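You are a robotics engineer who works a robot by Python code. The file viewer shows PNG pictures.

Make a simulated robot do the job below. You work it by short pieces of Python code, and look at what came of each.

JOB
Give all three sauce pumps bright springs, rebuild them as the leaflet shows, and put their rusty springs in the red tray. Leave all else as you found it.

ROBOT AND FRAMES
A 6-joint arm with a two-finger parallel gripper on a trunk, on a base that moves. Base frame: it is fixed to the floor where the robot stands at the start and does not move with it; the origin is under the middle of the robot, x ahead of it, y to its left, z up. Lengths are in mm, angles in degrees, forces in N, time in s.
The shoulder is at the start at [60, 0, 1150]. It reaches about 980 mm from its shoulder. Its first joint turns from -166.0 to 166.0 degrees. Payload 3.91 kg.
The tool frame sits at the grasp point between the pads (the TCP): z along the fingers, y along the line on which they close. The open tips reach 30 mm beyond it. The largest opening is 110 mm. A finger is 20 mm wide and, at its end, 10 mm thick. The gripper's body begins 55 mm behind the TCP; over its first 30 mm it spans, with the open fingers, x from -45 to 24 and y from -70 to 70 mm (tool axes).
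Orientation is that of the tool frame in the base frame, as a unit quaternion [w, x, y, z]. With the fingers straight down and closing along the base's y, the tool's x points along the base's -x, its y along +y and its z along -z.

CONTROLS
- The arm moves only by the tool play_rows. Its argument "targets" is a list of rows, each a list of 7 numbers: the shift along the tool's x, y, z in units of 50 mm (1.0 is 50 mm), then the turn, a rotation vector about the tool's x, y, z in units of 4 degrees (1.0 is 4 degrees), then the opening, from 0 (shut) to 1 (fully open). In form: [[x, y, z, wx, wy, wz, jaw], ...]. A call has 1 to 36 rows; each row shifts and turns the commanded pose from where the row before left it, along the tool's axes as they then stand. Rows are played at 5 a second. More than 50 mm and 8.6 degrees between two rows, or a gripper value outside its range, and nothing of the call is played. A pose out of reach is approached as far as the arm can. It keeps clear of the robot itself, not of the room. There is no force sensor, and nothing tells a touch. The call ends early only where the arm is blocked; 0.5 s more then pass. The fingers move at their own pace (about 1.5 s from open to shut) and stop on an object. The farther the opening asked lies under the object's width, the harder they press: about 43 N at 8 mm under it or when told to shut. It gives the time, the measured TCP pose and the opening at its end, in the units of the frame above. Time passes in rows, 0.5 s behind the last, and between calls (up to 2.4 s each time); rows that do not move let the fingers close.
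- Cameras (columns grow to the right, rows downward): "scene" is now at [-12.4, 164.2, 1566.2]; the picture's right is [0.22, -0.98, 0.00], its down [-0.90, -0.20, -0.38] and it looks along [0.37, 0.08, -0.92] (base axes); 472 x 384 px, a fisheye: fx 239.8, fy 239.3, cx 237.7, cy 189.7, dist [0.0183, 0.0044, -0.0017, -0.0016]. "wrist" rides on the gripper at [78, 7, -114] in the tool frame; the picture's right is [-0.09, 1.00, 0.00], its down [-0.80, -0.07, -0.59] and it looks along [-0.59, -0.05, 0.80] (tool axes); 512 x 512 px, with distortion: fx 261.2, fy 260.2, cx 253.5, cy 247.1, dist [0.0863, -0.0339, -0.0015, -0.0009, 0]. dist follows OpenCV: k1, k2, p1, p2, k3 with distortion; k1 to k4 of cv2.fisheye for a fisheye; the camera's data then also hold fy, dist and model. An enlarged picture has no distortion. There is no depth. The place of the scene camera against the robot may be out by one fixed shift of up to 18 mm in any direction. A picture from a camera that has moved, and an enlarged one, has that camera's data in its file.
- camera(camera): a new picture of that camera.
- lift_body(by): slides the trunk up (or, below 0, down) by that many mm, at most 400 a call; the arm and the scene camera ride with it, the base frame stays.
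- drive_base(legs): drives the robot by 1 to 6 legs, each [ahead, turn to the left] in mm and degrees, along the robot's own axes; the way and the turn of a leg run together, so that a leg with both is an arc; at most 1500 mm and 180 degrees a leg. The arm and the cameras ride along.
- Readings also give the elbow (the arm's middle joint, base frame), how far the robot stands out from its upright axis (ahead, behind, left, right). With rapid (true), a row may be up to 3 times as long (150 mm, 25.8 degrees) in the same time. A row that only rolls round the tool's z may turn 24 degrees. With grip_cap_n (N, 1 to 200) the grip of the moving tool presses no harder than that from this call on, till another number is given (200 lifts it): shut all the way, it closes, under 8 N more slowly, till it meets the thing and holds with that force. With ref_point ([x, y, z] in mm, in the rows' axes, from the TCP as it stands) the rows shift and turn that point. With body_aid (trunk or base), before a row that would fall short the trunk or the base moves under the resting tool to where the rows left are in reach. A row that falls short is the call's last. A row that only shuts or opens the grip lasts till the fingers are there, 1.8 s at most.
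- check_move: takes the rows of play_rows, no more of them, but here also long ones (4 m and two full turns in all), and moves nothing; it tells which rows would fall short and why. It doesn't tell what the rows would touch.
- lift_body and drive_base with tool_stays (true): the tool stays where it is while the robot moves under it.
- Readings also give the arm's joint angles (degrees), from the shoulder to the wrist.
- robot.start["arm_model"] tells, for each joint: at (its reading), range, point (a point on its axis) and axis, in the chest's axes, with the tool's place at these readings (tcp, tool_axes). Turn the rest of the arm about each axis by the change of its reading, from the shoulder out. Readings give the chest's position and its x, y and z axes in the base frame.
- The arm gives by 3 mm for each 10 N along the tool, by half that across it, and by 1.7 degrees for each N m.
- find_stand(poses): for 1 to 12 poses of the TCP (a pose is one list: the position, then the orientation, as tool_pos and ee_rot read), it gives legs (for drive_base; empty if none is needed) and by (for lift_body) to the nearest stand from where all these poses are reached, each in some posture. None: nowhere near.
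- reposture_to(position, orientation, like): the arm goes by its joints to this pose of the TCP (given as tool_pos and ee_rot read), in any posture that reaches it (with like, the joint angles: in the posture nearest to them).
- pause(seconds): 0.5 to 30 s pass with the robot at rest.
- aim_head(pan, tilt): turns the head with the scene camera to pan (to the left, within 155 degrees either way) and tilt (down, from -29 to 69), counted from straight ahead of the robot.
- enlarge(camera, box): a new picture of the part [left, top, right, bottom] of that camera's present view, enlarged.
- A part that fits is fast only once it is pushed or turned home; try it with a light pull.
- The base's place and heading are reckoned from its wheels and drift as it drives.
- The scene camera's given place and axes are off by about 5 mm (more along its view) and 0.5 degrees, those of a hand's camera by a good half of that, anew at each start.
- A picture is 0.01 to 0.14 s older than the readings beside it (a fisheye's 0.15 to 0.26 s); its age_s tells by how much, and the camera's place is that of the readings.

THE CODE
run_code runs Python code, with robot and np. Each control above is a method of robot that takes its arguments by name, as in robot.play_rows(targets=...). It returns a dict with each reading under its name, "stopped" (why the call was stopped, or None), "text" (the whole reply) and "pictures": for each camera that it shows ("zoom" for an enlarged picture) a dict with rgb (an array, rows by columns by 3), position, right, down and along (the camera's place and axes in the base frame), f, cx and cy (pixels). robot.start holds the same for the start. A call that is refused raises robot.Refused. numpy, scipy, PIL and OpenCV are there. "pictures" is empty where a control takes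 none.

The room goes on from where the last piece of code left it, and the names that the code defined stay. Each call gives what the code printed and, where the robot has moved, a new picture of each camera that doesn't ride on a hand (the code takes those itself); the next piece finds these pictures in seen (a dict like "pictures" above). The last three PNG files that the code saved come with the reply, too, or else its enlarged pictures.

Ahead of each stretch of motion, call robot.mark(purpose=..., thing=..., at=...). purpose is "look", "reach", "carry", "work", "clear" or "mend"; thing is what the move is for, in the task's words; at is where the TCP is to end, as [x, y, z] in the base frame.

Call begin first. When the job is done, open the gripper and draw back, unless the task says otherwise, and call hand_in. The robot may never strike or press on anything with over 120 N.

Request:
begin()

```text
The code runs in /workdir/runs/start0.
clock: 0.0
tool_pos: [315.6, -290.6, 1274.9]
ee_rot: [0.0, 0.001, 1.0, 0.0]
grip_width: 110.0
joint angles: [48.7, -2.2, 0.0, 109.0, 0.0, 73.3, -48.7]
elbow: [75.3, -15.7, 1550.9]
trunk travel left (down, up): [-575.0, 35.0]
robot x, y, heading: [-0.1, 1.2, 0.0]
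stands out: [370.0, 260.0, 263.0, 361.0]
chest position: [0.7, -0.1, 1149.9]
chest axes: [[1.0, 0.0001, 0.0], [-0.0001, 1.0, 0.0], [0.0, 0.0, 1.0]]
head pan, tilt: [12.5, 67.6]
at 0 s; pictures: scene
```

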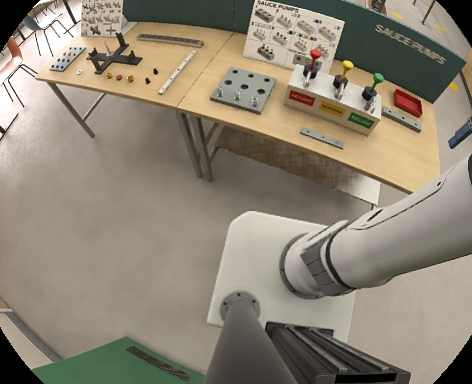

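```python
import numpy as np, cv2, json
from PIL import Image
print(robot.start.keys())
for k,v in robot.start.items():
    if k!='pictures': print(k, v)
print({k:(v if k!='rgb' else v.shape) for k,v in robot.start['pictures']['scene'].items()})
def save(p,name,scale=1):
    im=Image.fromarray(p['rgb'].astype(np.uint8))
    if scale!=1: im=im.resize((int(im.width*scale),int(im.height*scale)),Image.LANCZOS)
    im.save(name)
r=robot.enlarge(camera='scene',box=[240,0,350,80]); save(r['pictures']['zoom'],'a.png'); print(r['text'])
r=robot.enlarge(camera='scene',box=[275,40,435,160]); save(r['pictures']['zoom'],'b.png')
r=robot.enlarge(camera='scene',box=[195,50,295,130]); save(r['pictures']['zoom'],'c.png')
print({k:(v if k!='rgb' else v.shape) for k,v in r['pictures']['zoom'].items()})
```

```text
dict_keys(['stopped', 'text', 'clock', 'tool_pos', 'ee_rot', 'grip_width', 'joint angles', 'elbow', 'trunk travel left (down, up)', 'robot x, y, heading', 'stands out', 'chest position', 'chest axes', 'head pan, tilt', 'pictures', 'arm_model'])
stopped None
text clock: 0.0
tool_pos: [315.6, -290.6, 1274.9]
ee_rot: [0.0, 0.001, 1.0, 0.0]
grip_width: 110.0
joint angles: [48.7, -2.2, 0.0, 109.0, 0.0, 73.3, -48.7]
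elbow: [75.3, -15.7, 1550.9]
trunk travel left (down, up): [-575.0, 35.0]
robot x, y, heading: [-0.1, 1.2, 0.0]
stands out: [370.0, 260.0, 263.0, 361.0]
chest position: [0.7, -0.1, 1149.9]
chest axes: [[1.0, 0.0001, 0.0], [-0.0001, 1.0, 0.0], [0.0, 0.0, 1.0]]
head pan, tilt: [12.5, 67.6]
clock 0.0
tool_pos [315.6, -290.6, 1274.9]
ee_rot [0.0, 0.001, 1.0, 0.0]
grip_width 110.0
joint angles [48.7, -2.2, 0.0, 109.0, 0.0, 73.3, -48.7]
elbow [75.3, -15.7, 1550.9]
trunk travel left (down, up) [-575.0, 35.0]
robot x, y, heading [-0.1, 1.2, 0.0]
stands out [370.0, 260.0, 263.0, 361.0]
chest position [0.7, -0.1, 1149.9]
chest axes [[1.0, 0.0001, 0.0], [-0.0001, 1.0, 0.0], [0.0, 0.0, 1.0]]
head pan, tilt [12.5, 67.6]
arm_model {'at': [48.73, -2.24, 0.0, 108.96, 0.0, 73.28, -48.73], 'range': [[-164.0, 164.0], [-84.0, 118.0], [0.0, 0.0], [2.0, 147.0], [-164.0, 164.0], [-115.0, 115.0], [-172.0, 172.0]], 'point': [[60.0, 0.0, -159.8], [60.0, 0.0, 0.2], [56.9, 3.5, 120.1], [74.6, -16.7, 401.3], [156.5, -110.1, 403.5], [315.5, -291.2, 331.1], [315.5, -291.2, 261.1]], 'axis': [[0.0, 0.0, -1.0], [0.7516, 0.6596, 0.0], [0.0, 0.0, 0.0], [0.7516, 0.6596, 0.0], [0.6317, -0.7199, -0.2877], [0.7516, 0.6596, -0.0001], [0.0, -0.0001, -1.0]], 'slides': [False, False, False, False, False, False, False], 'tcp': [315.5, -291.2, 126.1], 'tool_axes': [[-1.0, 0.0, 0.0], [0.0, 1.0, -0.0001], [0.0, -0.0001, -1.0]]}
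{'position': array([ -12.4,  164.2, 1566.2]), 'right': array([ 0.216 , -0.9764,  0.    ]), 'down': array([-0.9025, -0.1997, -0.3817]), 'along': array([ 0.3727,  0.0825, -0.9243]), 'f': 239.8, 'cx': 237.7, 'cy': 189.7, 'fy': 239.3, 'dist': array([ 0.0183,  0.0044, -0.0017, -0.0016]), 'model': 'fisheye', 'age_s': 0.202, 'rgb': (384, 472, 3)}
3.08 times; it has an f, cx and cy of its own
{'position': array([ -12.4,  164.2, 1566.2]), 'right': array([ 0.216 , -0.9764,  0.    ]), 'down': array([-0.9025, -0.1997, -0.3817]), 'along': array([ 0.3727,  0.0825, -0.9243]), 'f': 991.3, 'cx': 200.3, 'cy': 693.8, 'age_s': 0.202, 'rgb': (472, 472, 3)}
at 0 s; pictures: a.png, b.png, c.png
```

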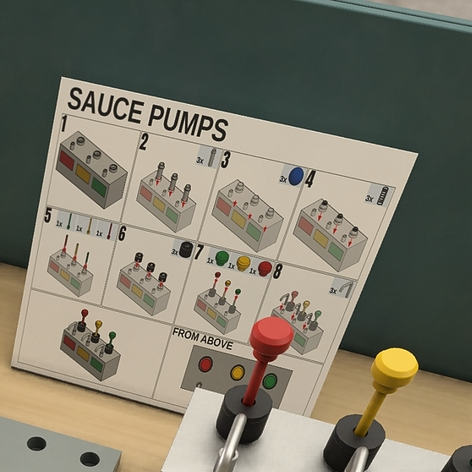

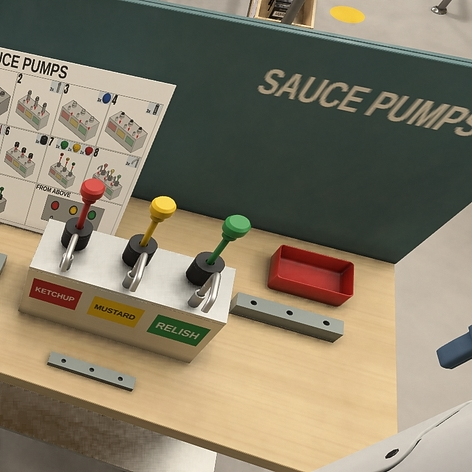

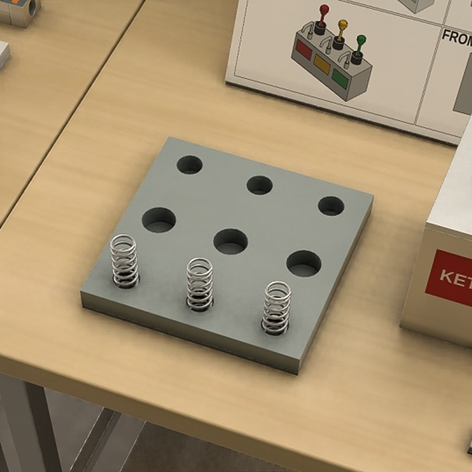

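```python
def zoom(box,name,cam='scene',scale=2):
    r=robot.enlarge(camera=cam,box=list(box)); p=r['pictures']['zoom']; save(p,name,scale); print(name,r['text']); return p
zoom([247,3,295,45],'a.png')
zoom([290,8,342,55],'b.png')
zoom([242,25,300,70],'c.png')
```

```text
a.png 6.35 times; it has an f, cx and cy of its own
b.png 5.24 times; it has an f, cx and cy of its own
c.png 6.67 times; it has an f, cx and cy of its own
at 0 s; pictures: a.png, b.png, c.png
```

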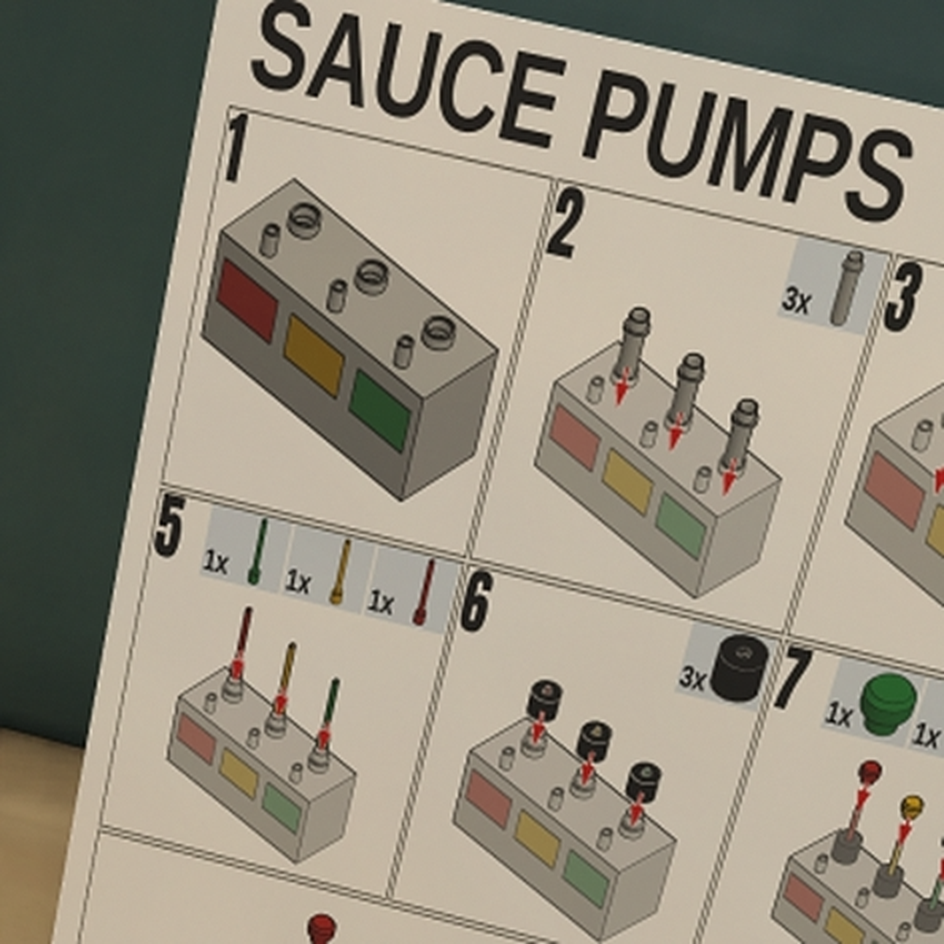

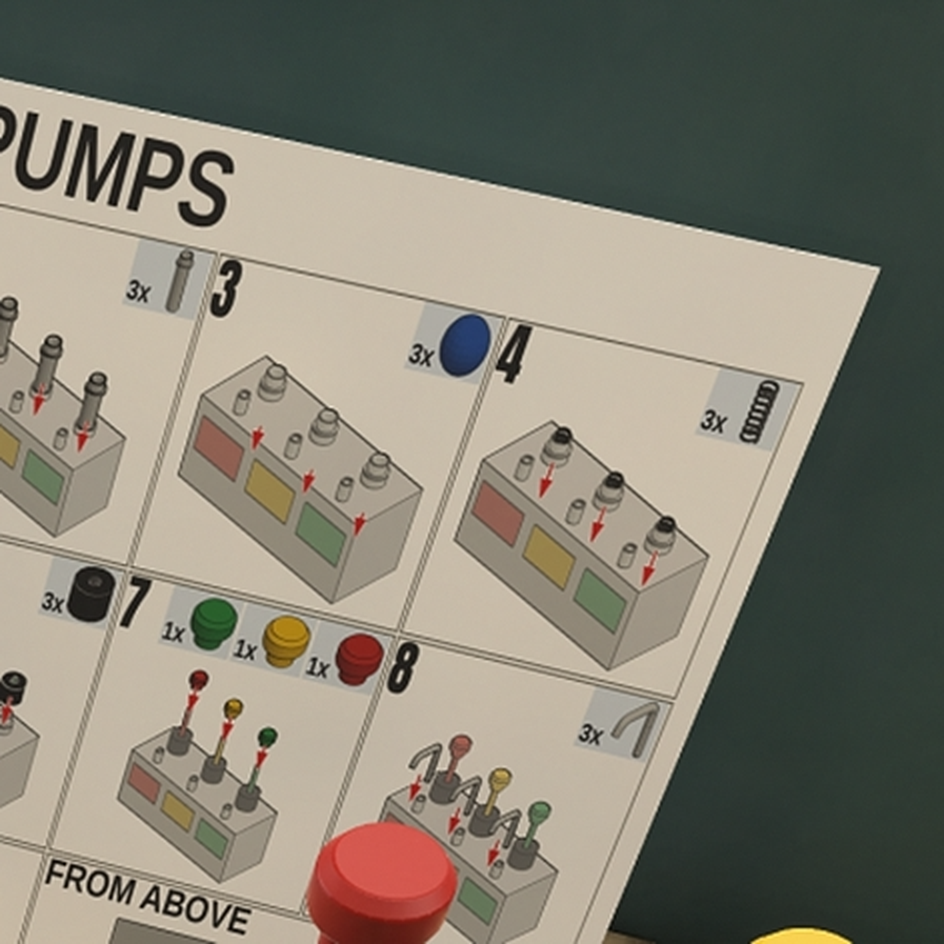

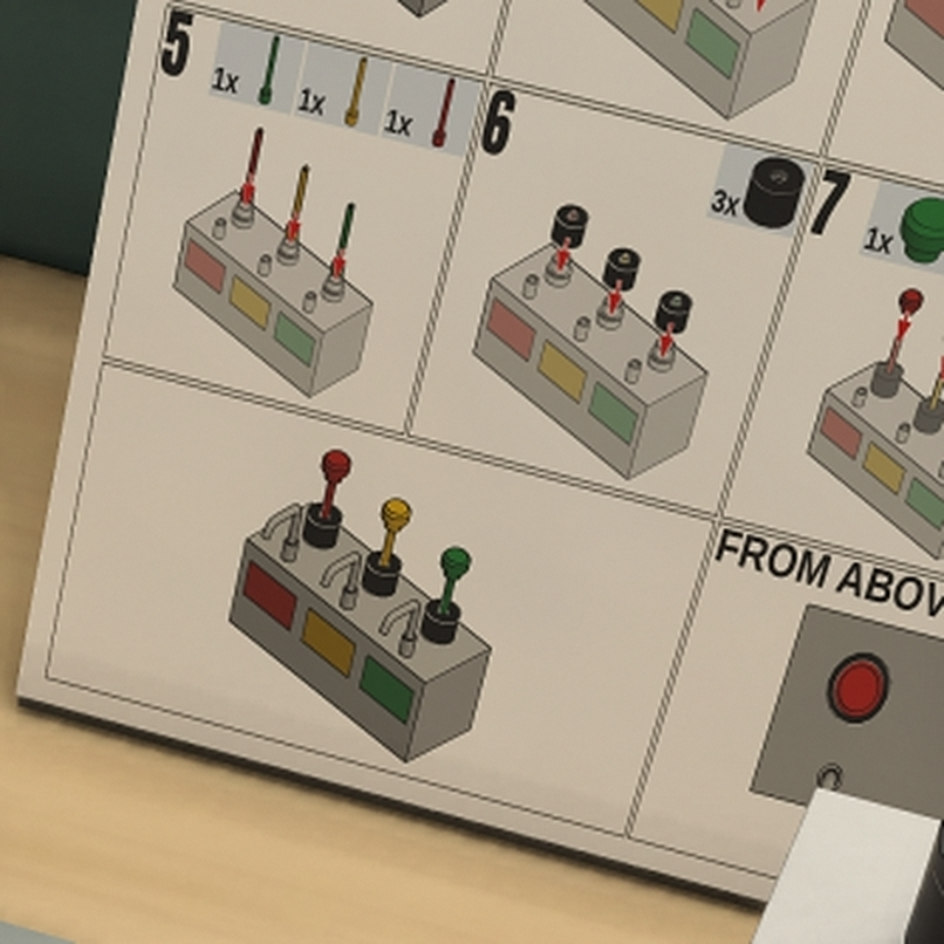

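```python
zoom([285,45,345,115],'a.png')
zoom([330,55,395,135],'b.png')
zoom([370,80,430,140],'c.png')
```

```text
a.png 4.76 times; it has an f, cx and cy of its own
b.png 3.94 times; it has an f, cx and cy of its own
c.png 3.99 times; it has an f, cx and cy of its own
at 0 s; pictures: a.png, b.png, c.png
```

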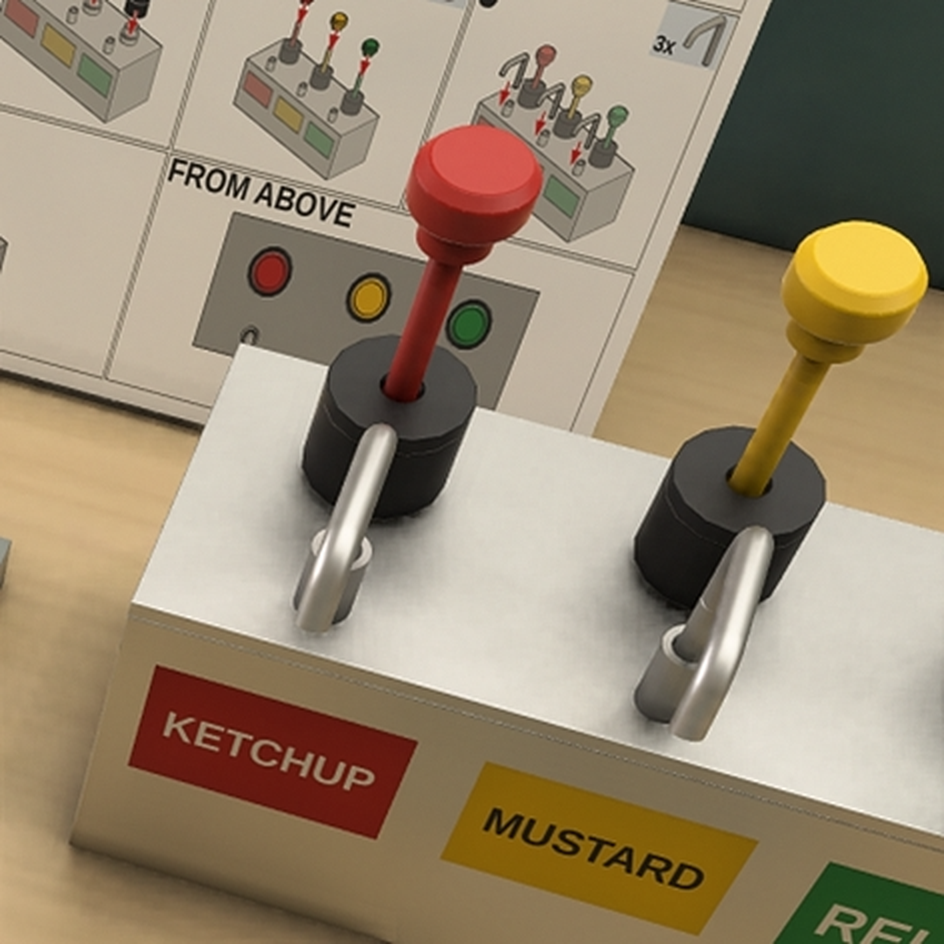

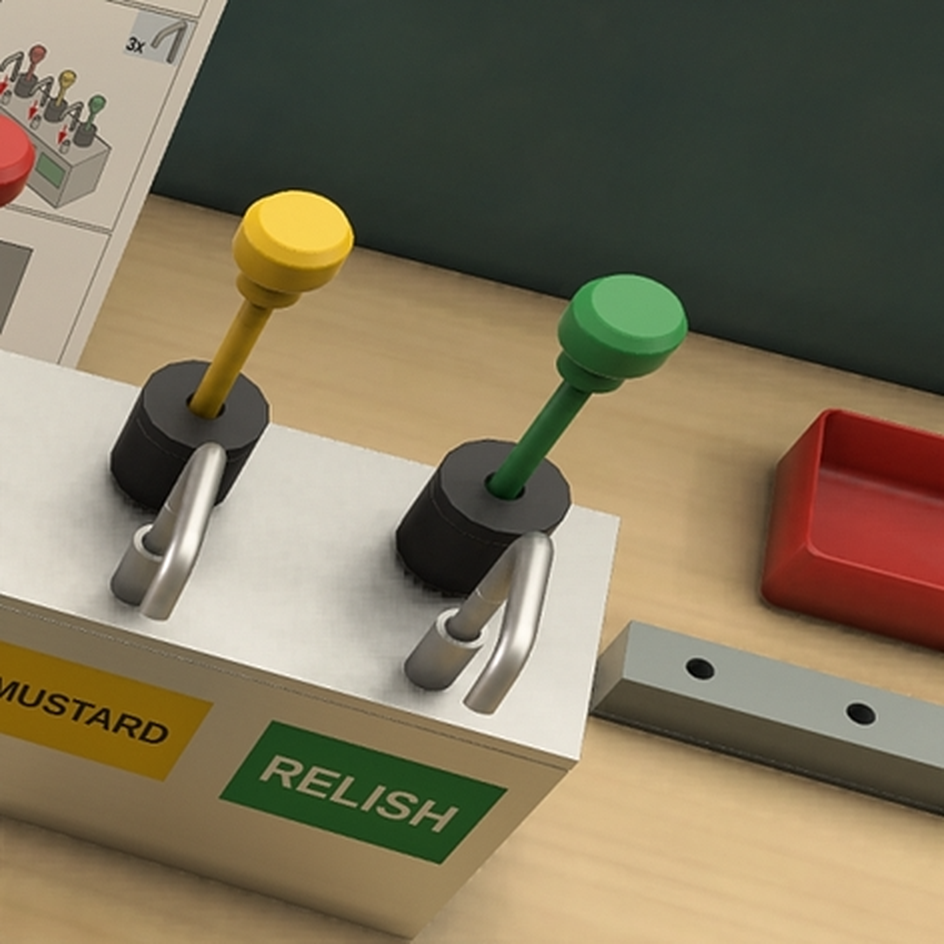

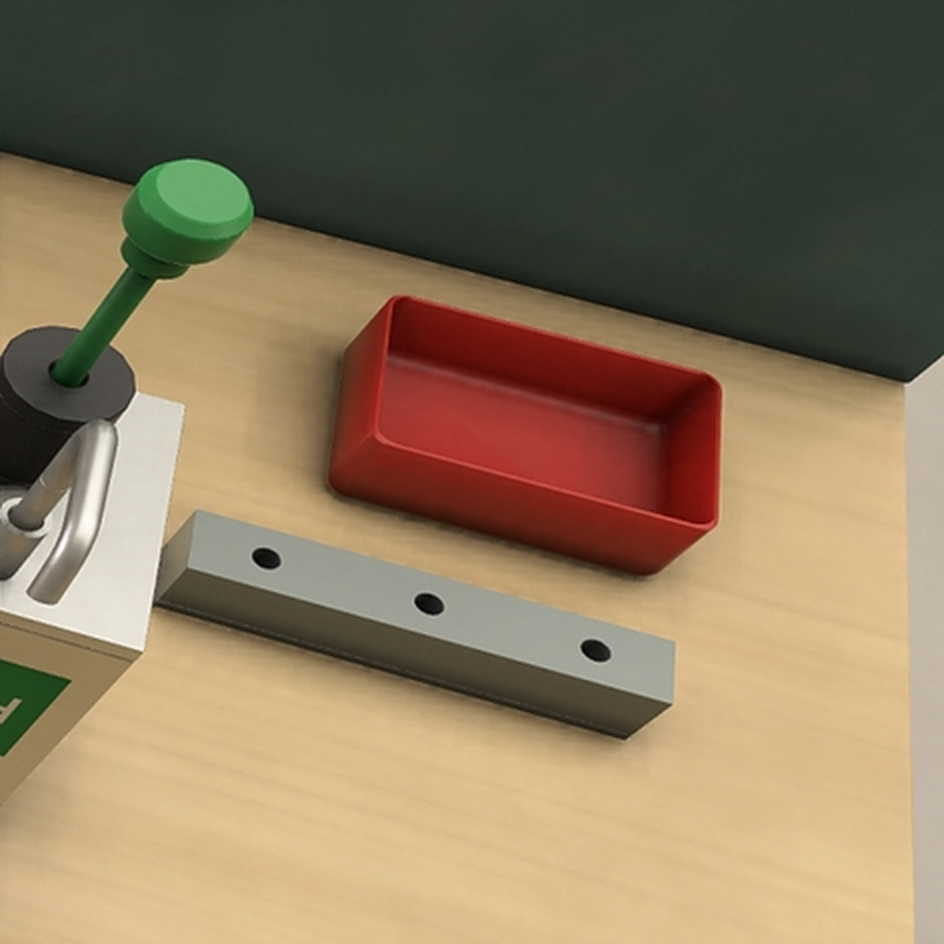

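```python
zoom([292,110,352,160],'a.png')
zoom([40,0,210,110],'b.png')
p=robot.camera(camera='wrist')['pictures']['wrist']; save(p,'c.png',1.5)
print({k:(v if k!='rgb' else v.shape) for k,v in p.items()})
```

```text
a.png 6.49 times; it has an f, cx and cy of its own
b.png 1.44 times; it has an f, cx and cy of its own
{'position': array([ 236.5, -285.4, 1390.4]), 'right': array([8.770e-02, 9.961e-01, 3.000e-04]), 'down': array([ 0.8016, -0.0707,  0.5936]), 'along': array([ 0.5913, -0.0517, -0.8047]), 'f': 261.2, 'cx': 253.5, 'cy': 247.1, 'fy': 260.2, 'dist': array([ 0.0863, -0.0339, -0.0015, -0.0009,  0.    ]), 'model': 'radial', 'age_s': 0.038, 'rgb': (512, 512, 3)}
at 0 s; pictures: a.png, b.png, c.png
```

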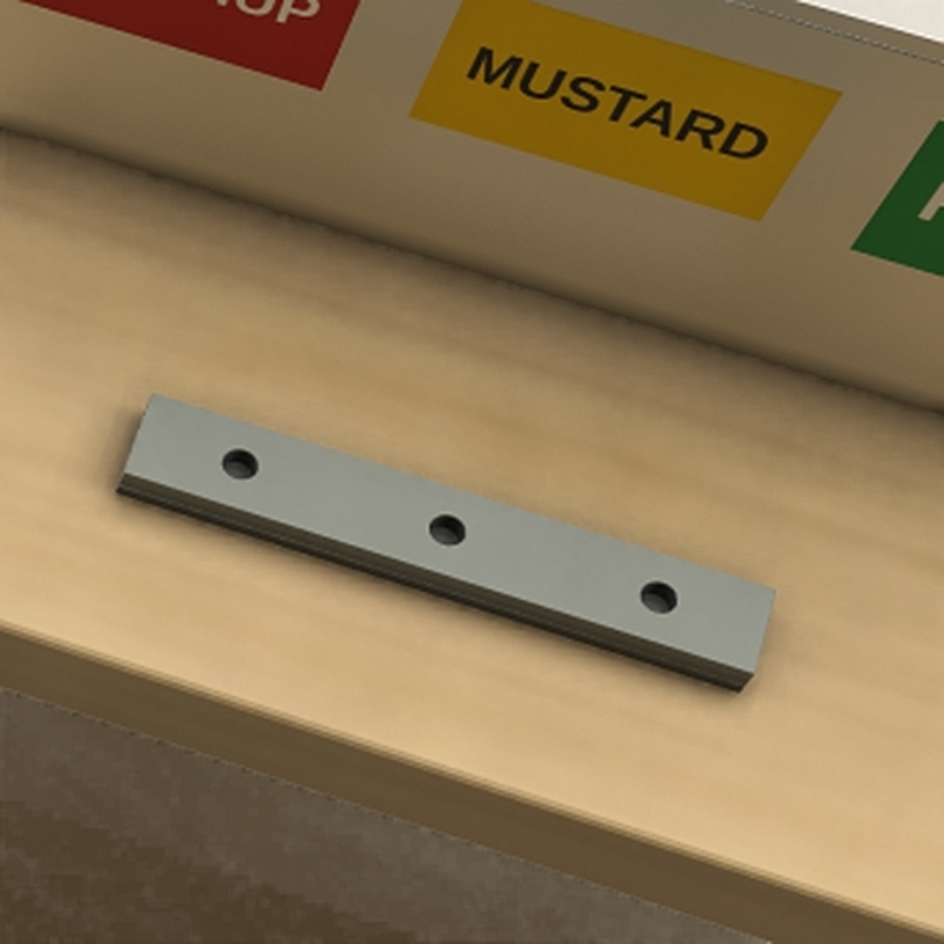

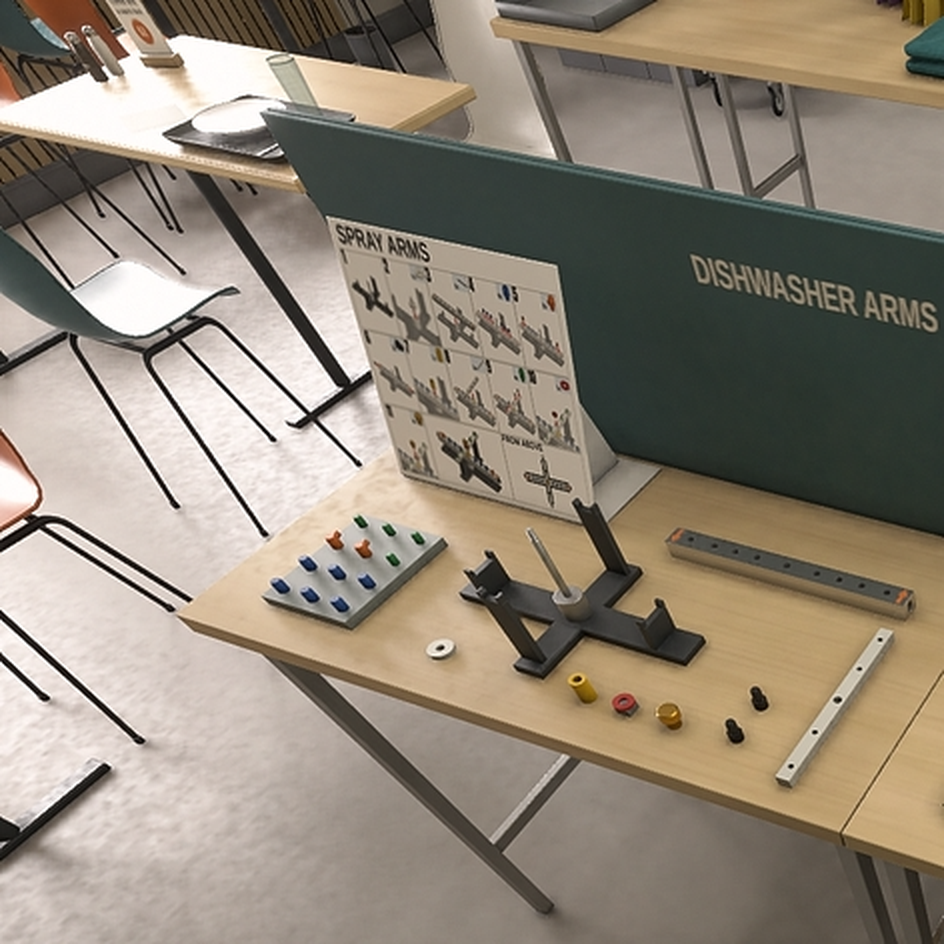

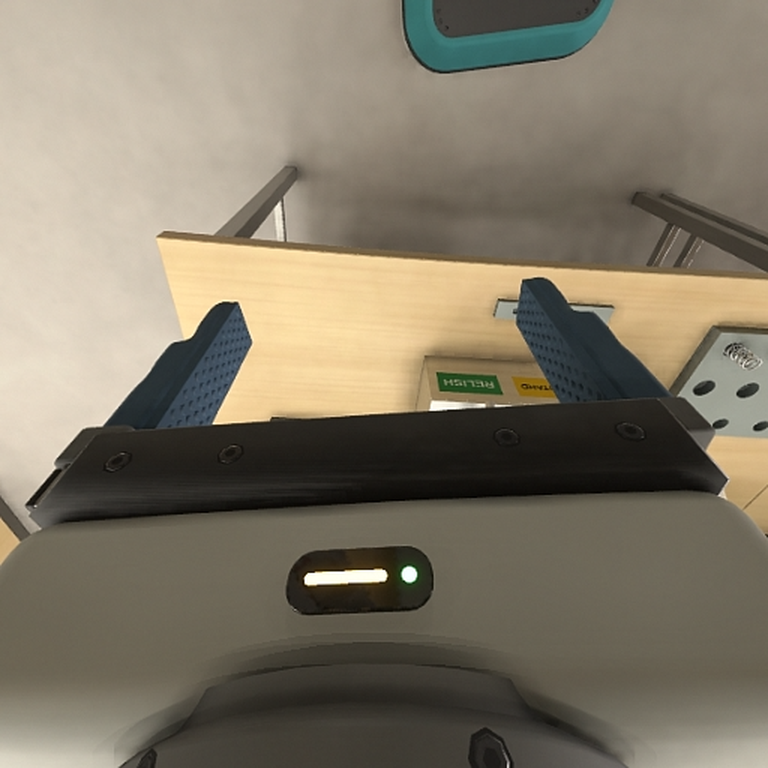

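```python
import pickle, os
from scipy.spatial.transform import Rotation as Rot
np.set_printoptions(precision=2,suppress=True,linewidth=150)
PICS={}
def zoom(box,name,cam='scene',scale=2,key=None):
    r=robot.enlarge(camera=cam,box=[int(round(b)) for b in box]); p=r['pictures']['zoom']; p['scale']=scale; p['cam']=cam
    if name: save(p,name,scale)
    if key: PICS[key]=p
    print(name,key,r['text'][:12]); return p
def ray(p,u,v,s=None):
    s=p.get('scale',1) if s is None else s
    u=(u+0.5)/s-0.5; v=(v+0.5)/s-0.5
    fx=p['f']; fy=p.get('fy',fx)
    if 'dist' in p:
        K=np.array([[fx,0,p['cx']],[0,fy,p['cy']],[0,0,1.]])
        pts=np.array([[[u,v]]],float)
        if p.get('model')=='fisheye': x,y=cv2.fisheye.undistortPoints(pts,K,np.array(p['dist'],float))[0,0]
        else: x,y=cv2.undistortPoints(pts,K,np.array(p['dist'],float))[0,0]
    else: x=(u-p['cx'])/fx; y=(v-p['cy'])/fy
    d=x*np.array(p['right'])+y*np.array(p['down'])+np.array(p['along'])
    return np.array(p['position'],float),d/np.linalg.norm(d)
def proj(p,X,s=None):
    s=p.get('scale',1) if s is None else s
    X=np.atleast_2d(np.array(X,float))-np.array(p['position'])
    c=np.stack([X@p['right'],X@p['down'],X@p['along']],1)
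    fx=p['f']; fy=p.get('fy',fx)
    if 'dist' in p:
        K=np.array([[fx,0,p['cx']],[0,fy,p['cy']],[0,0,1.]])
        if p.get('model')=='fisheye': uv=cv2.fisheye.projectPoints(c.reshape(-1,1,3),np.zeros(3),np.zeros(3),K,np.array(p['dist'],float))[0].reshape(-1,2)
        else: uv=cv2.projectPoints(c.reshape(-1,1,3),np.zeros(3),np.zeros(3),K,np.array(p['dist'],float))[0].reshape(-1,2)
    else: uv=np.stack([c[:,0]/c[:,2]*fx+p['cx'],c[:,1]/c[:,2]*fy+p['cy']],1)
    return (uv+0.5)*s-0.5
def onz(p,u,v,z):
    o,d=ray(p,u,v); return o+d*(z-o[2])/d[2]
def onx(p,u,v,x):
    o,d=ray(p,u,v); return o+d*(x-o[0])/d[0]
def tri(obs):
    A=np.zeros((3,3)); b=np.zeros(3); R=[]
    for p,u,v in obs:
        o,d=ray(p,u,v); M=np.eye(3)-np.outer(d,d); A+=M; b+=M@o; R.append((o,M))
    X=np.linalg.solve(A,b)
    return X,np.array([np.linalg.norm(M@(X-o)) for o,M in R])
zoom([270,180,420,290],'a.png','wrist',key='w0a')
zoom([420,190,512,300],'b.png','wrist',key='w0b')
zoom([195,50,295,130],'c.png',key='s0plate')
```

```text
a.png w0a 3.51 times; 
b.png w0b 4.77 times; 
c.png s0plate 4.13 times;
at 0 s; pictures: a.png, b.png, c.png
```

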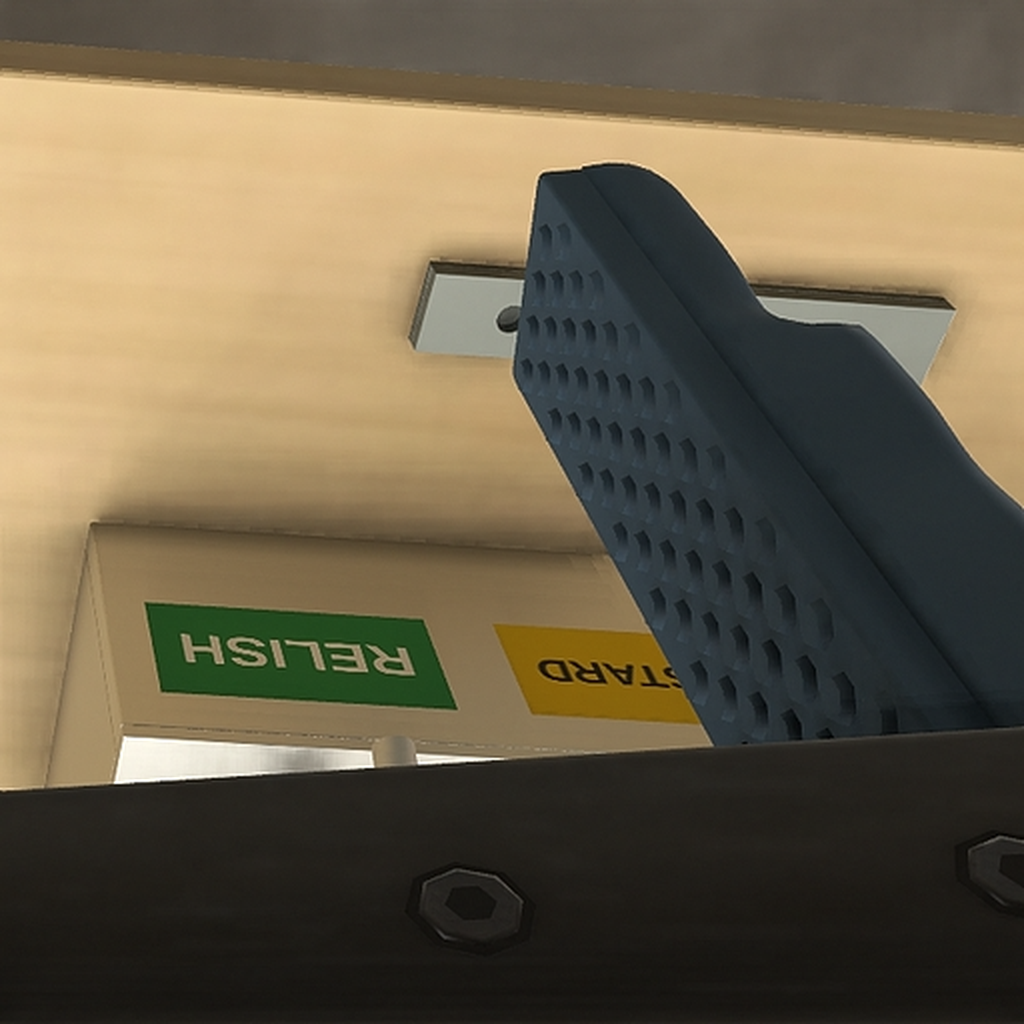

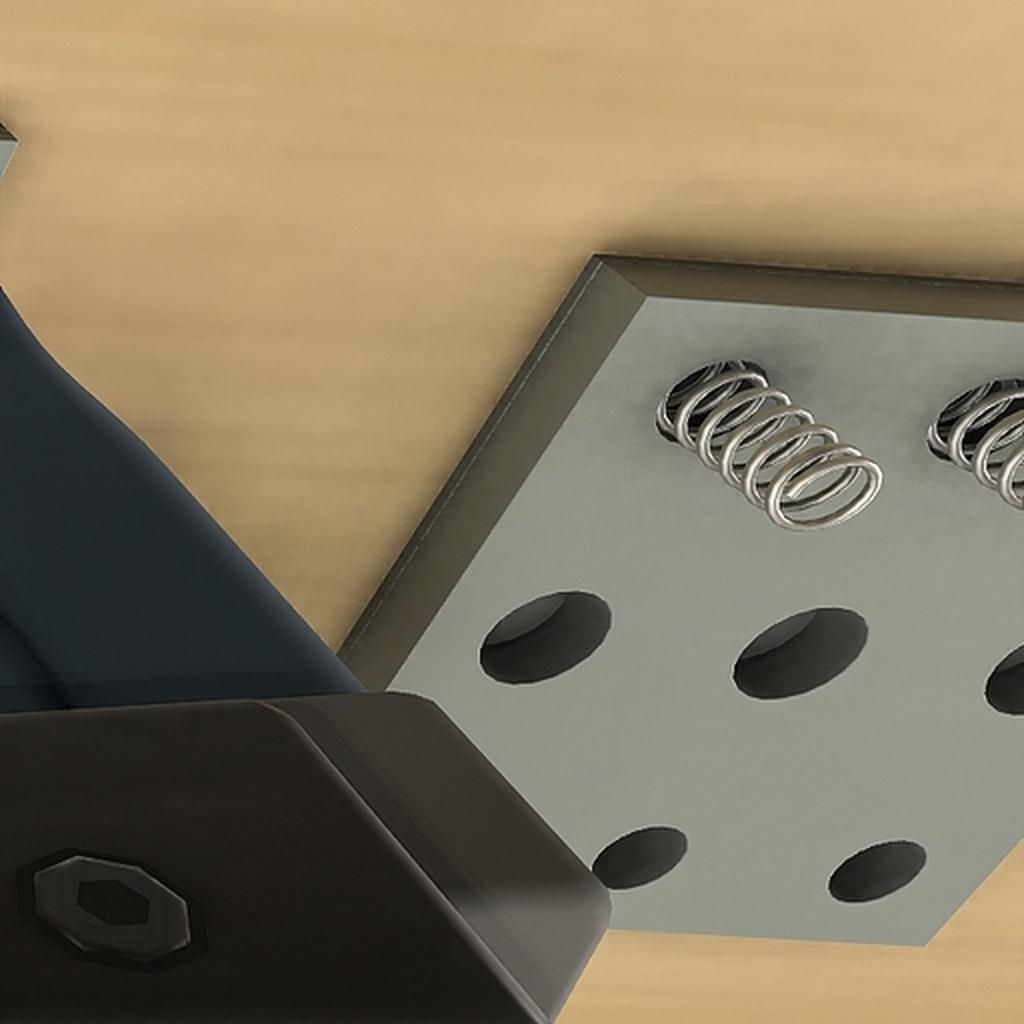

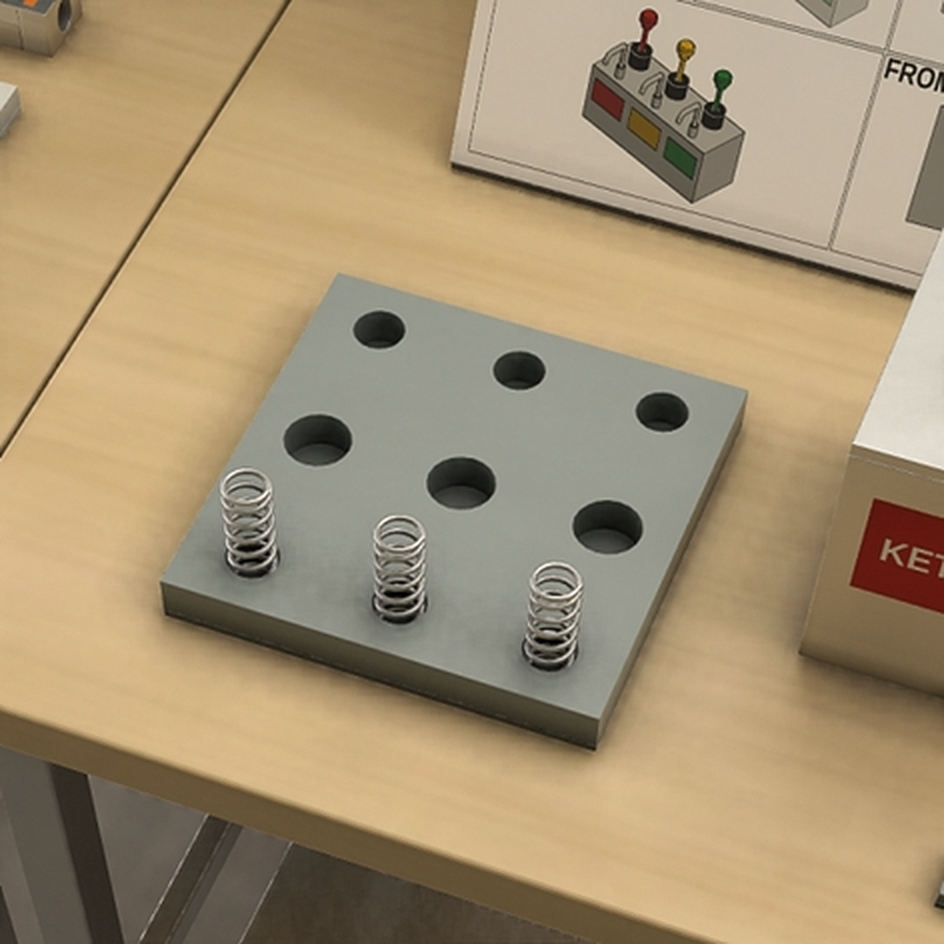

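```python
a=PICS['s0plate']; b=PICS['w0b']; w=PICS['w0a']
zoom([285,45,345,115],None,key='s0red'); zoom([330,55,395,135],None,key='s0green'); zoom([370,80,430,140],None,key='s0tray'); zoom([292,110,352,160],None,key='s0strip')
g=PICS['s0green']; st=PICS['s0strip']
for n,o in dict(
 midR=[(a,607,527),(b,546,637)], midM=[(a,461,483),(b,801,653)], backR=[(a,662,412),(b,640,857)], backM=[(a,519,370),(b,877,871)],
 cornerFR=[(a,600,718),(b,647,297)], cornerFRb=[(a,595,749),(b,595,254)], cornerBL=[(a,338,273),(b,924,946)],springRtop=[(a,556,581),(b,828,492)],
 relTR=[(g,505,789),(w,160,691)], relBR=[(g,443,864),(w,145,602)], relTL=[(g,272,720),(w,457,710)], relBL=[(g,219,797),(w,423,619)],
 boxTR=[(g,580,759),(w,122,737)], boxBR=[(g,412,938),(w,91,523)],
 stripFR=[(st,752,672),(w,435,276)], stripBR=[(st,775,591),(w,416,350)],stripFL=[(st,124,472),(w,955,309)]).items():
    print(n,*tri(o))
```

```text
None s0red 4.76 times; 
None s0green 3.94 times; 
None s0tray 3.99 times; 
None s0strip 6.49 times; 
midR [722.18 227.27 852.57] [4.16 4.16]
midM [734.15 300.3  852.84] [4.15 4.15]
backR [731.41 210.27 920.68] [1.76 1.76]
backM [745.75 277.54 917.7 ] [1.42 1.42]
cornerFR [609.76 210.05 852.85] [3.95 3.95]
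cornerFRb [609.46 210.36 832.29] [4.13 4.13]
cornerBL [859.21 390.07 852.55] [4.28 4.28]
springRtop [643.86 239.86 893.78] [4.11 4.11]
relTR [ 626.94 -228.29  928.61] [4.08 4.08]
relBR [ 623.54 -228.03  884.14] [3.95 3.95]
relTL [ 642.48 -131.29  929.75] [3.91 3.91]
relBL [ 641.46 -131.11  881.98] [4.21 4.21]
boxTR [ 624.23 -243.24  953.27] [4.14 4.14]
boxBR [ 623.23 -241.95  834.63] [4.23 4.23]
stripFR [ 529.59 -126.95  840.54] [3.65 3.65]
stripBR [ 556.2  -131.35  842.1 ] [3.69 3.69]
stripFL [557.6   47.79 840.68] [4.05 4.05]
at 0 s; pictures: 018_zoom.png, 019_zoom.png, 020_zoom.png
```

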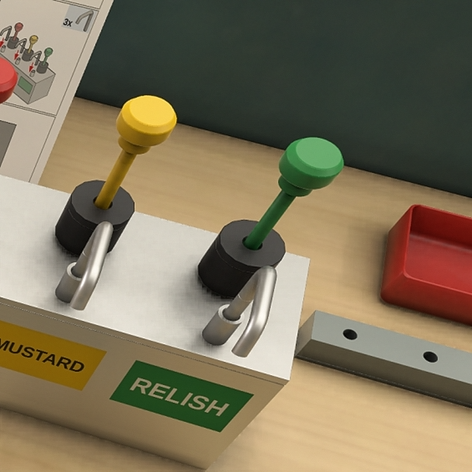

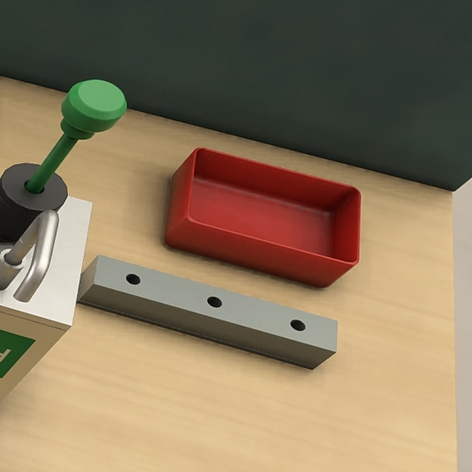

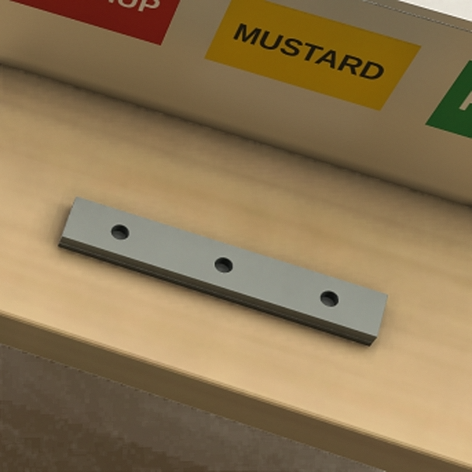

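```python
r_=PICS['s0red']; t_=PICS['s0tray']
# scene-only: choose z of planes
for n,(p,u,v,z) in dict(boxFL=(r_,132,603,953),boxBL=(r_,240,344,953),boxFR=(g,580,759,953),boxBR=(g,620,517,953),boxFLb=(r_,70,845,833),boxFRb=(g,412,938,833),
   sockR=(r_,322,608,953),sockY=(g,135,582,953),sockG=(g,432,668,953),
   colRb=(r_,375,463,953),colYb=(g,173,462,953),colGb=(g,462,540,953),
   trayFL=(t_,330,492,833),trayFR=(t_,655,577,833),trayTFL=(t_,375,442,873),trayTFR=(t_,717,527,873),trayTBL=(t_,393,293,873),trayTBR=(t_,722,372,873),
   blkFRb=(t_,625,738,833),blkFRt=(t_,672,703,863),blk1=(t_,266,558,863),blk2=(t_,429,603,863),blk3=(t_,595,650,863),tblBR=(t_,905,383,833),
   ).items(): print(n,onz(p,u,v,z))
def vertical_fit(p,u,v,xy):
    o,d=ray(p,u,v); t=((np.array(xy[:2])-o[:2])@d[:2])/(d[:2]@d[:2]); X=o+t*d; return X,np.linalg.norm(X[:2]-xy[:2]),t
c=onz(g,462,540,953)
for n,(u,v) in dict(coltop=(504,485),knobtop=(631,306),knobneck=(590,372)).items(): print(n,vertical_fit(g,u,v,c))
c=onz(g,432,668,953)
for n,(u,v) in dict(socktop=(461,628),spouttop=(535,545)).items(): print(n,vertical_fit(g,u,v,c))
print(g['f']*2)
```

```text
boxFL [690.58 127.03 953.  ]
boxBL [832.85 104.1  953.  ]
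boxFR [ 630.41 -244.54  953.  ]
boxBR [ 771.67 -267.35  953.  ]
boxFLb [689.65 127.06 833.  ]
boxFRb [ 630.09 -243.17  833.  ]
sockR [702.99  59.69 953.  ]
sockY [688.03 -62.47 953.  ]
sockG [ 666.68 -186.08  953.  ]
colRb [780.25  47.65 953.  ]
colYb [762.78 -75.78 953.  ]
colGb [ 743.01 -199.8   953.  ]
trayFL [ 879.75 -419.76  833.  ]
trayFR [ 857.12 -571.56  833.  ]
trayTFL [ 868.7  -411.59  873.  ]
trayTFR [ 847.93 -564.28  873.  ]
trayTBL [ 974.41 -429.18  873.  ]
trayTBR [ 953.21 -582.    873.  ]
blkFRb [ 750.93 -543.77  833.  ]
blkFRt [ 745.15 -538.48  863.  ]
blk1 [ 793.9  -362.96  863.  ]
blk2 [ 782.13 -435.76  863.  ]
blk3 [ 769.7  -508.11  863.  ]
tblBR [1021.23 -716.39  833.  ]
coltop (array([ 742.73, -200.39,  982.01]), np.float64(0.6555904146457747), np.float64(1021.9705653762911))
knobtop (array([ 743.17, -199.47, 1063.1 ]), np.float64(0.3649364380337906), np.float64(977.8832718547953))
knobneck (array([ 742.24, -201.4 , 1035.94]), np.float64(1.7859433538374), np.float64(992.1254119619954))
socktop (array([ 666.93, -185.59,  974.63]), np.float64(0.553429141634954), np.float64(966.3322489129317))
spouttop (array([ 665.53, -188.3 , 1018.69]), np.float64(2.497352335115904), np.float64(940.0028593555592))
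1887.8
at 0 s; pictures: none, as the robot has not moved
```

```python
s0=robot.start['pictures']['scene']; 
for n,(u,v,z) in dict(edge1=(179,108,833),edge2=(410,192,833),plat1=(250,211,950),plat1b=(250,211,850),plat2=(229,226,950),plat3=(350,229,950)).items(): print(n,onz(s0,u,v,z))
print(onz(st,0,623,833),onz(st,944,930,833))
w0=robot.camera(camera='wrist')['pictures']['wrist']
for z in (200,300): print(onz(w0,295,48,z),onz(w0,380,38,z))
print('legs',onz(w0,195,112,0),onz(w0,425,130,0))
zoom([170,90,420,240],'a.png')
# diameters
for n,(p,pts,z) in dict(collar=(g,[(437,478),(571,497)],985),knob=(g,[(559,312),(688,325)],1055),midhole=(a,[(427,481),(496,485)],853),backhole=(a,[(493,369),(545,372)],853),spring=(a,[(374,533),(425,536)],894),rod=(g,[(492,480),(521,492)],985),strip=(st,[(429,528),(466,532)],841),blk=(t_,[(414,601),(444,606)],863)).items():
    print(n,np.linalg.norm(onz(p,*pts[0],z)-onz(p,*pts[1],z)))
for n,(u,v) in dict(bL=(379,329),bM=(519,370),bR=(662,412),mL=(318,439),mM=(461,483),mR=(607,527),sL=(251,558),sM=(400,604),sR=(550,651)).items(): print(n,onz(a,u,v,853))
```

```text
edge1 [587.3  544.59 833.  ]
edge2 [ 420.61 -436.91  833.  ]
plat1 [182.55 173.47 950.  ]
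plat1b [214.19 174.97 850.  ]
plat2 [129.85 219.18 950.  ]
plat3 [ 187.33 -114.76  950.  ]
[510.72  74.91 833.  ] [ 469.02 -182.8   833.  ]
[ 251.38 -138.68  200.  ] [254.05 152.52 200.  ]
[ 250.13 -151.    300.  ] [252.58 115.73 300.  ]
legs [ 445.92 -578.91    0.  ] [629.96 512.3    0.  ]
a.png None 1.50 times; 
collar 54.22998783126205
knob 48.15631035229298
midhole 33.16255038870684
backhole 25.716046725395454
spring 22.82206648090154
rod 12.404598935017688
strip 10.20285167717756
blk 13.437610775942993
bL [831.49 362.26 853.  ]
bM [819.   288.55 853.  ]
bR [806.45 214.88 853.  ]
mL [752.84 374.84 853.  ]
mM [739.97 301.29 853.  ]
mR [727.69 227.98 853.  ]
sL [672.56 388.13 853.  ]
sM [660.38 313.62 853.  ]
sR [647.99 240.24 853.  ]
at 0 s; pictures: a.png
```

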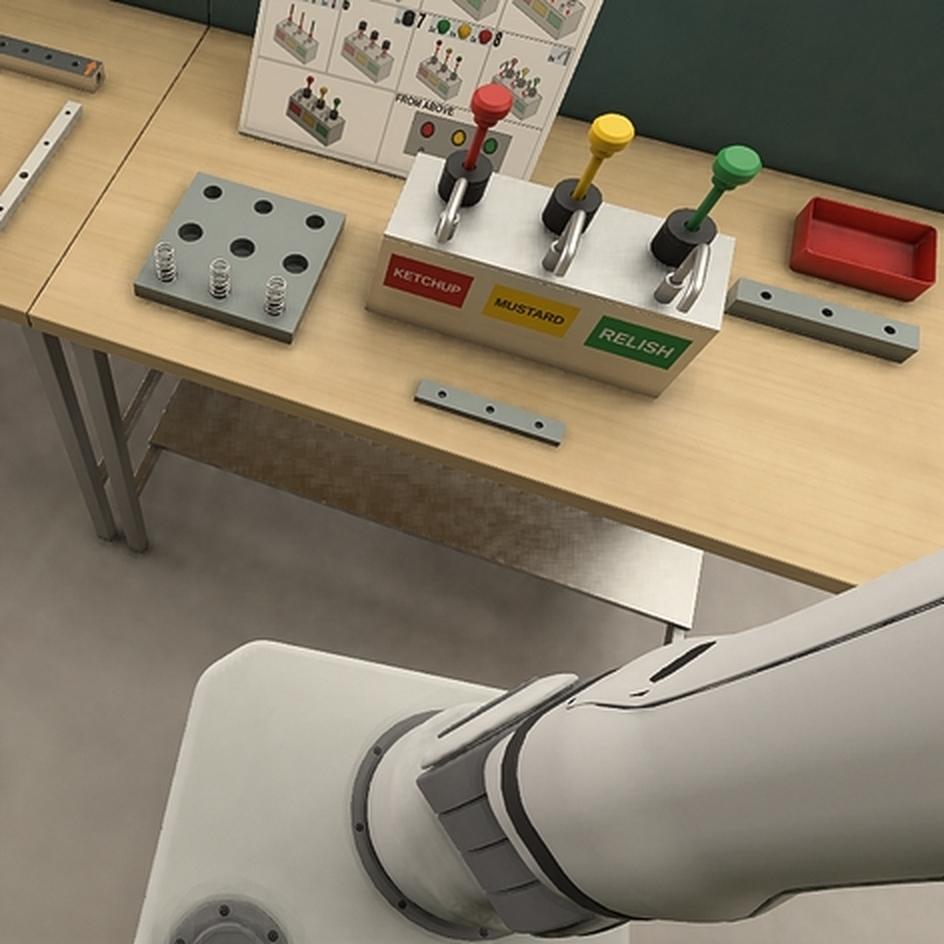

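```python
L=zoom([240,0,350,80],None,key='s0leaf',scale=1)
cs=np.array([(62,77),(418,153),(10.5,367)],float)
# bottom-left on the table
BL=onz(L,10.5,367,833); B2=onz(L,185,415,833)
ex=(B2-BL)/np.linalg.norm(B2-BL); print(BL,B2,ex)
o,d=ray(L,62,77); t=((BL-o)@ex)/(d@ex); TL=o+t*d
n=np.cross(ex,TL-BL); o,d=ray(L,418,153); TR=o+d*((BL-o)@n)/(d@n)
print(TL,TR)
def rect_leaf(p,TL,ex,ey,u0,v0,w,h,ppm):
    U,V=np.meshgrid(np.arange(int(w*ppm))/ppm+u0,np.arange(int(h*ppm))/ppm+v0)
    X=TL+U.reshape(-1,1)*ex+V.reshape(-1,1)*ey
    uv=proj(p,X,1).astype(np.float32)
    return cv2.remap(p['rgb'],uv[:,0].reshape(U.shape),uv[:,1].reshape(U.shape),cv2.INTER_CUBIC)
ey=(BL-TL); H=np.linalg.norm(ey); ey/=H; W=np.linalg.norm(TR-TL); print(W,H,ey)
Image.fromarray(rect_leaf(L,TL,ex,ey,0,0,W,H,2.5)).save('a.png')
```

```text
None s0leaf 3.08 times; 
[983.09 357.66 833.  ] [940.68 100.72 833.  ] [-0.16 -0.99  0.  ]
[1133.21  332.88 1092.82] [1064.9  -80.5 1092.7]
418.9832499741244 301.0850717627924 [-0.5   0.08 -0.86]
at 0 s; pictures: a.png
```

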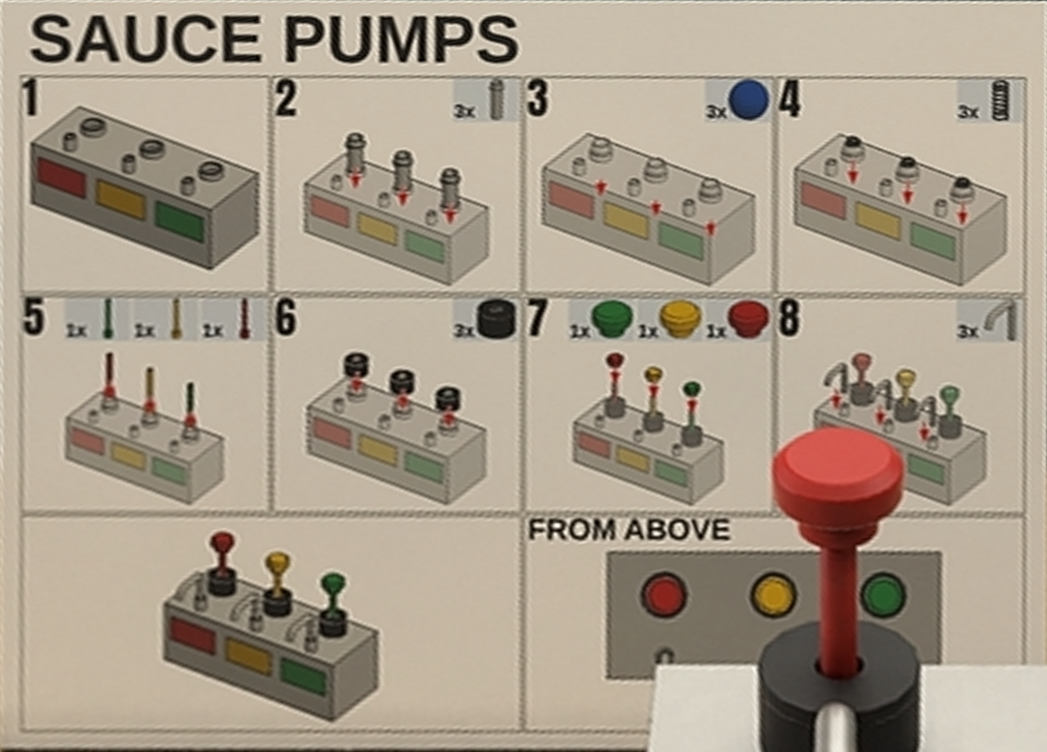

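```python
robot.mark(purpose='reach',thing='sauce pumps',at=[470,-355,1275])
r=robot.drive_base(legs=[[205,-9.2]]); print(r['text'])
LAST=r
```

```text
clock: 2.1
tool_pos: [464.4, -349.3, 1275.6]
ee_rot: [0.0, 0.078, 0.997, 0.0]
grip_width: 110.0
joint angles: [48.8, -2.3, 0.0, 109.0, 0.0, 73.3, -48.8]
elbow: [270.1, -38.8, 1552.4]
trunk travel left (down, up): [-575.0, 35.0]
robot x, y, heading: [199.5, -11.4, -9.1]
stands out: [371.0, 260.0, 263.0, 361.0]
chest position: [199.5, -11.8, 1150.2]
chest axes: [[0.9875, -0.1574, -0.0006], [0.1574, 0.9875, 0.0], [0.0006, -0.0001, 1.0]]
head pan, tilt: [12.5, 67.6]
at 2 s; pictures: scene
```

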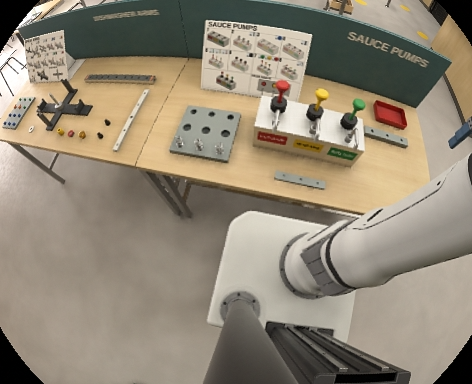

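```python
L=zoom([198,15,315,105],None,key='s1leaf',scale=1)
Image.fromarray(rect_leaf(L,TL,ex,ey,-20,-20,W+40,H+40,2.2)).save('a.png')
def leafpanel(u0,v0,w,h,ppm,name):
    s=seen['scene']
    X=[TL+ex*u+ey*v for u in (u0,u0+w) for v in (v0,v0+h)]
    uv=proj(s,X,1)
    p=zoom([*(uv.min(0)-1),*(uv.max(0)+1)],None,scale=1)
    im=rect_leaf(p,TL,ex,ey,u0,v0,w,h,ppm)
    Image.fromarray(im).save(name); return im
_=leafpanel(100,25,115,105,9,'b.png')
_=leafpanel(300,25,115,105,9,'c.png')
```

```text
None s1leaf 3.24 times; 
None None 7.34 times; 
None None 7.34 times;
at 2 s; pictures: a.png, b.png, c.png
```

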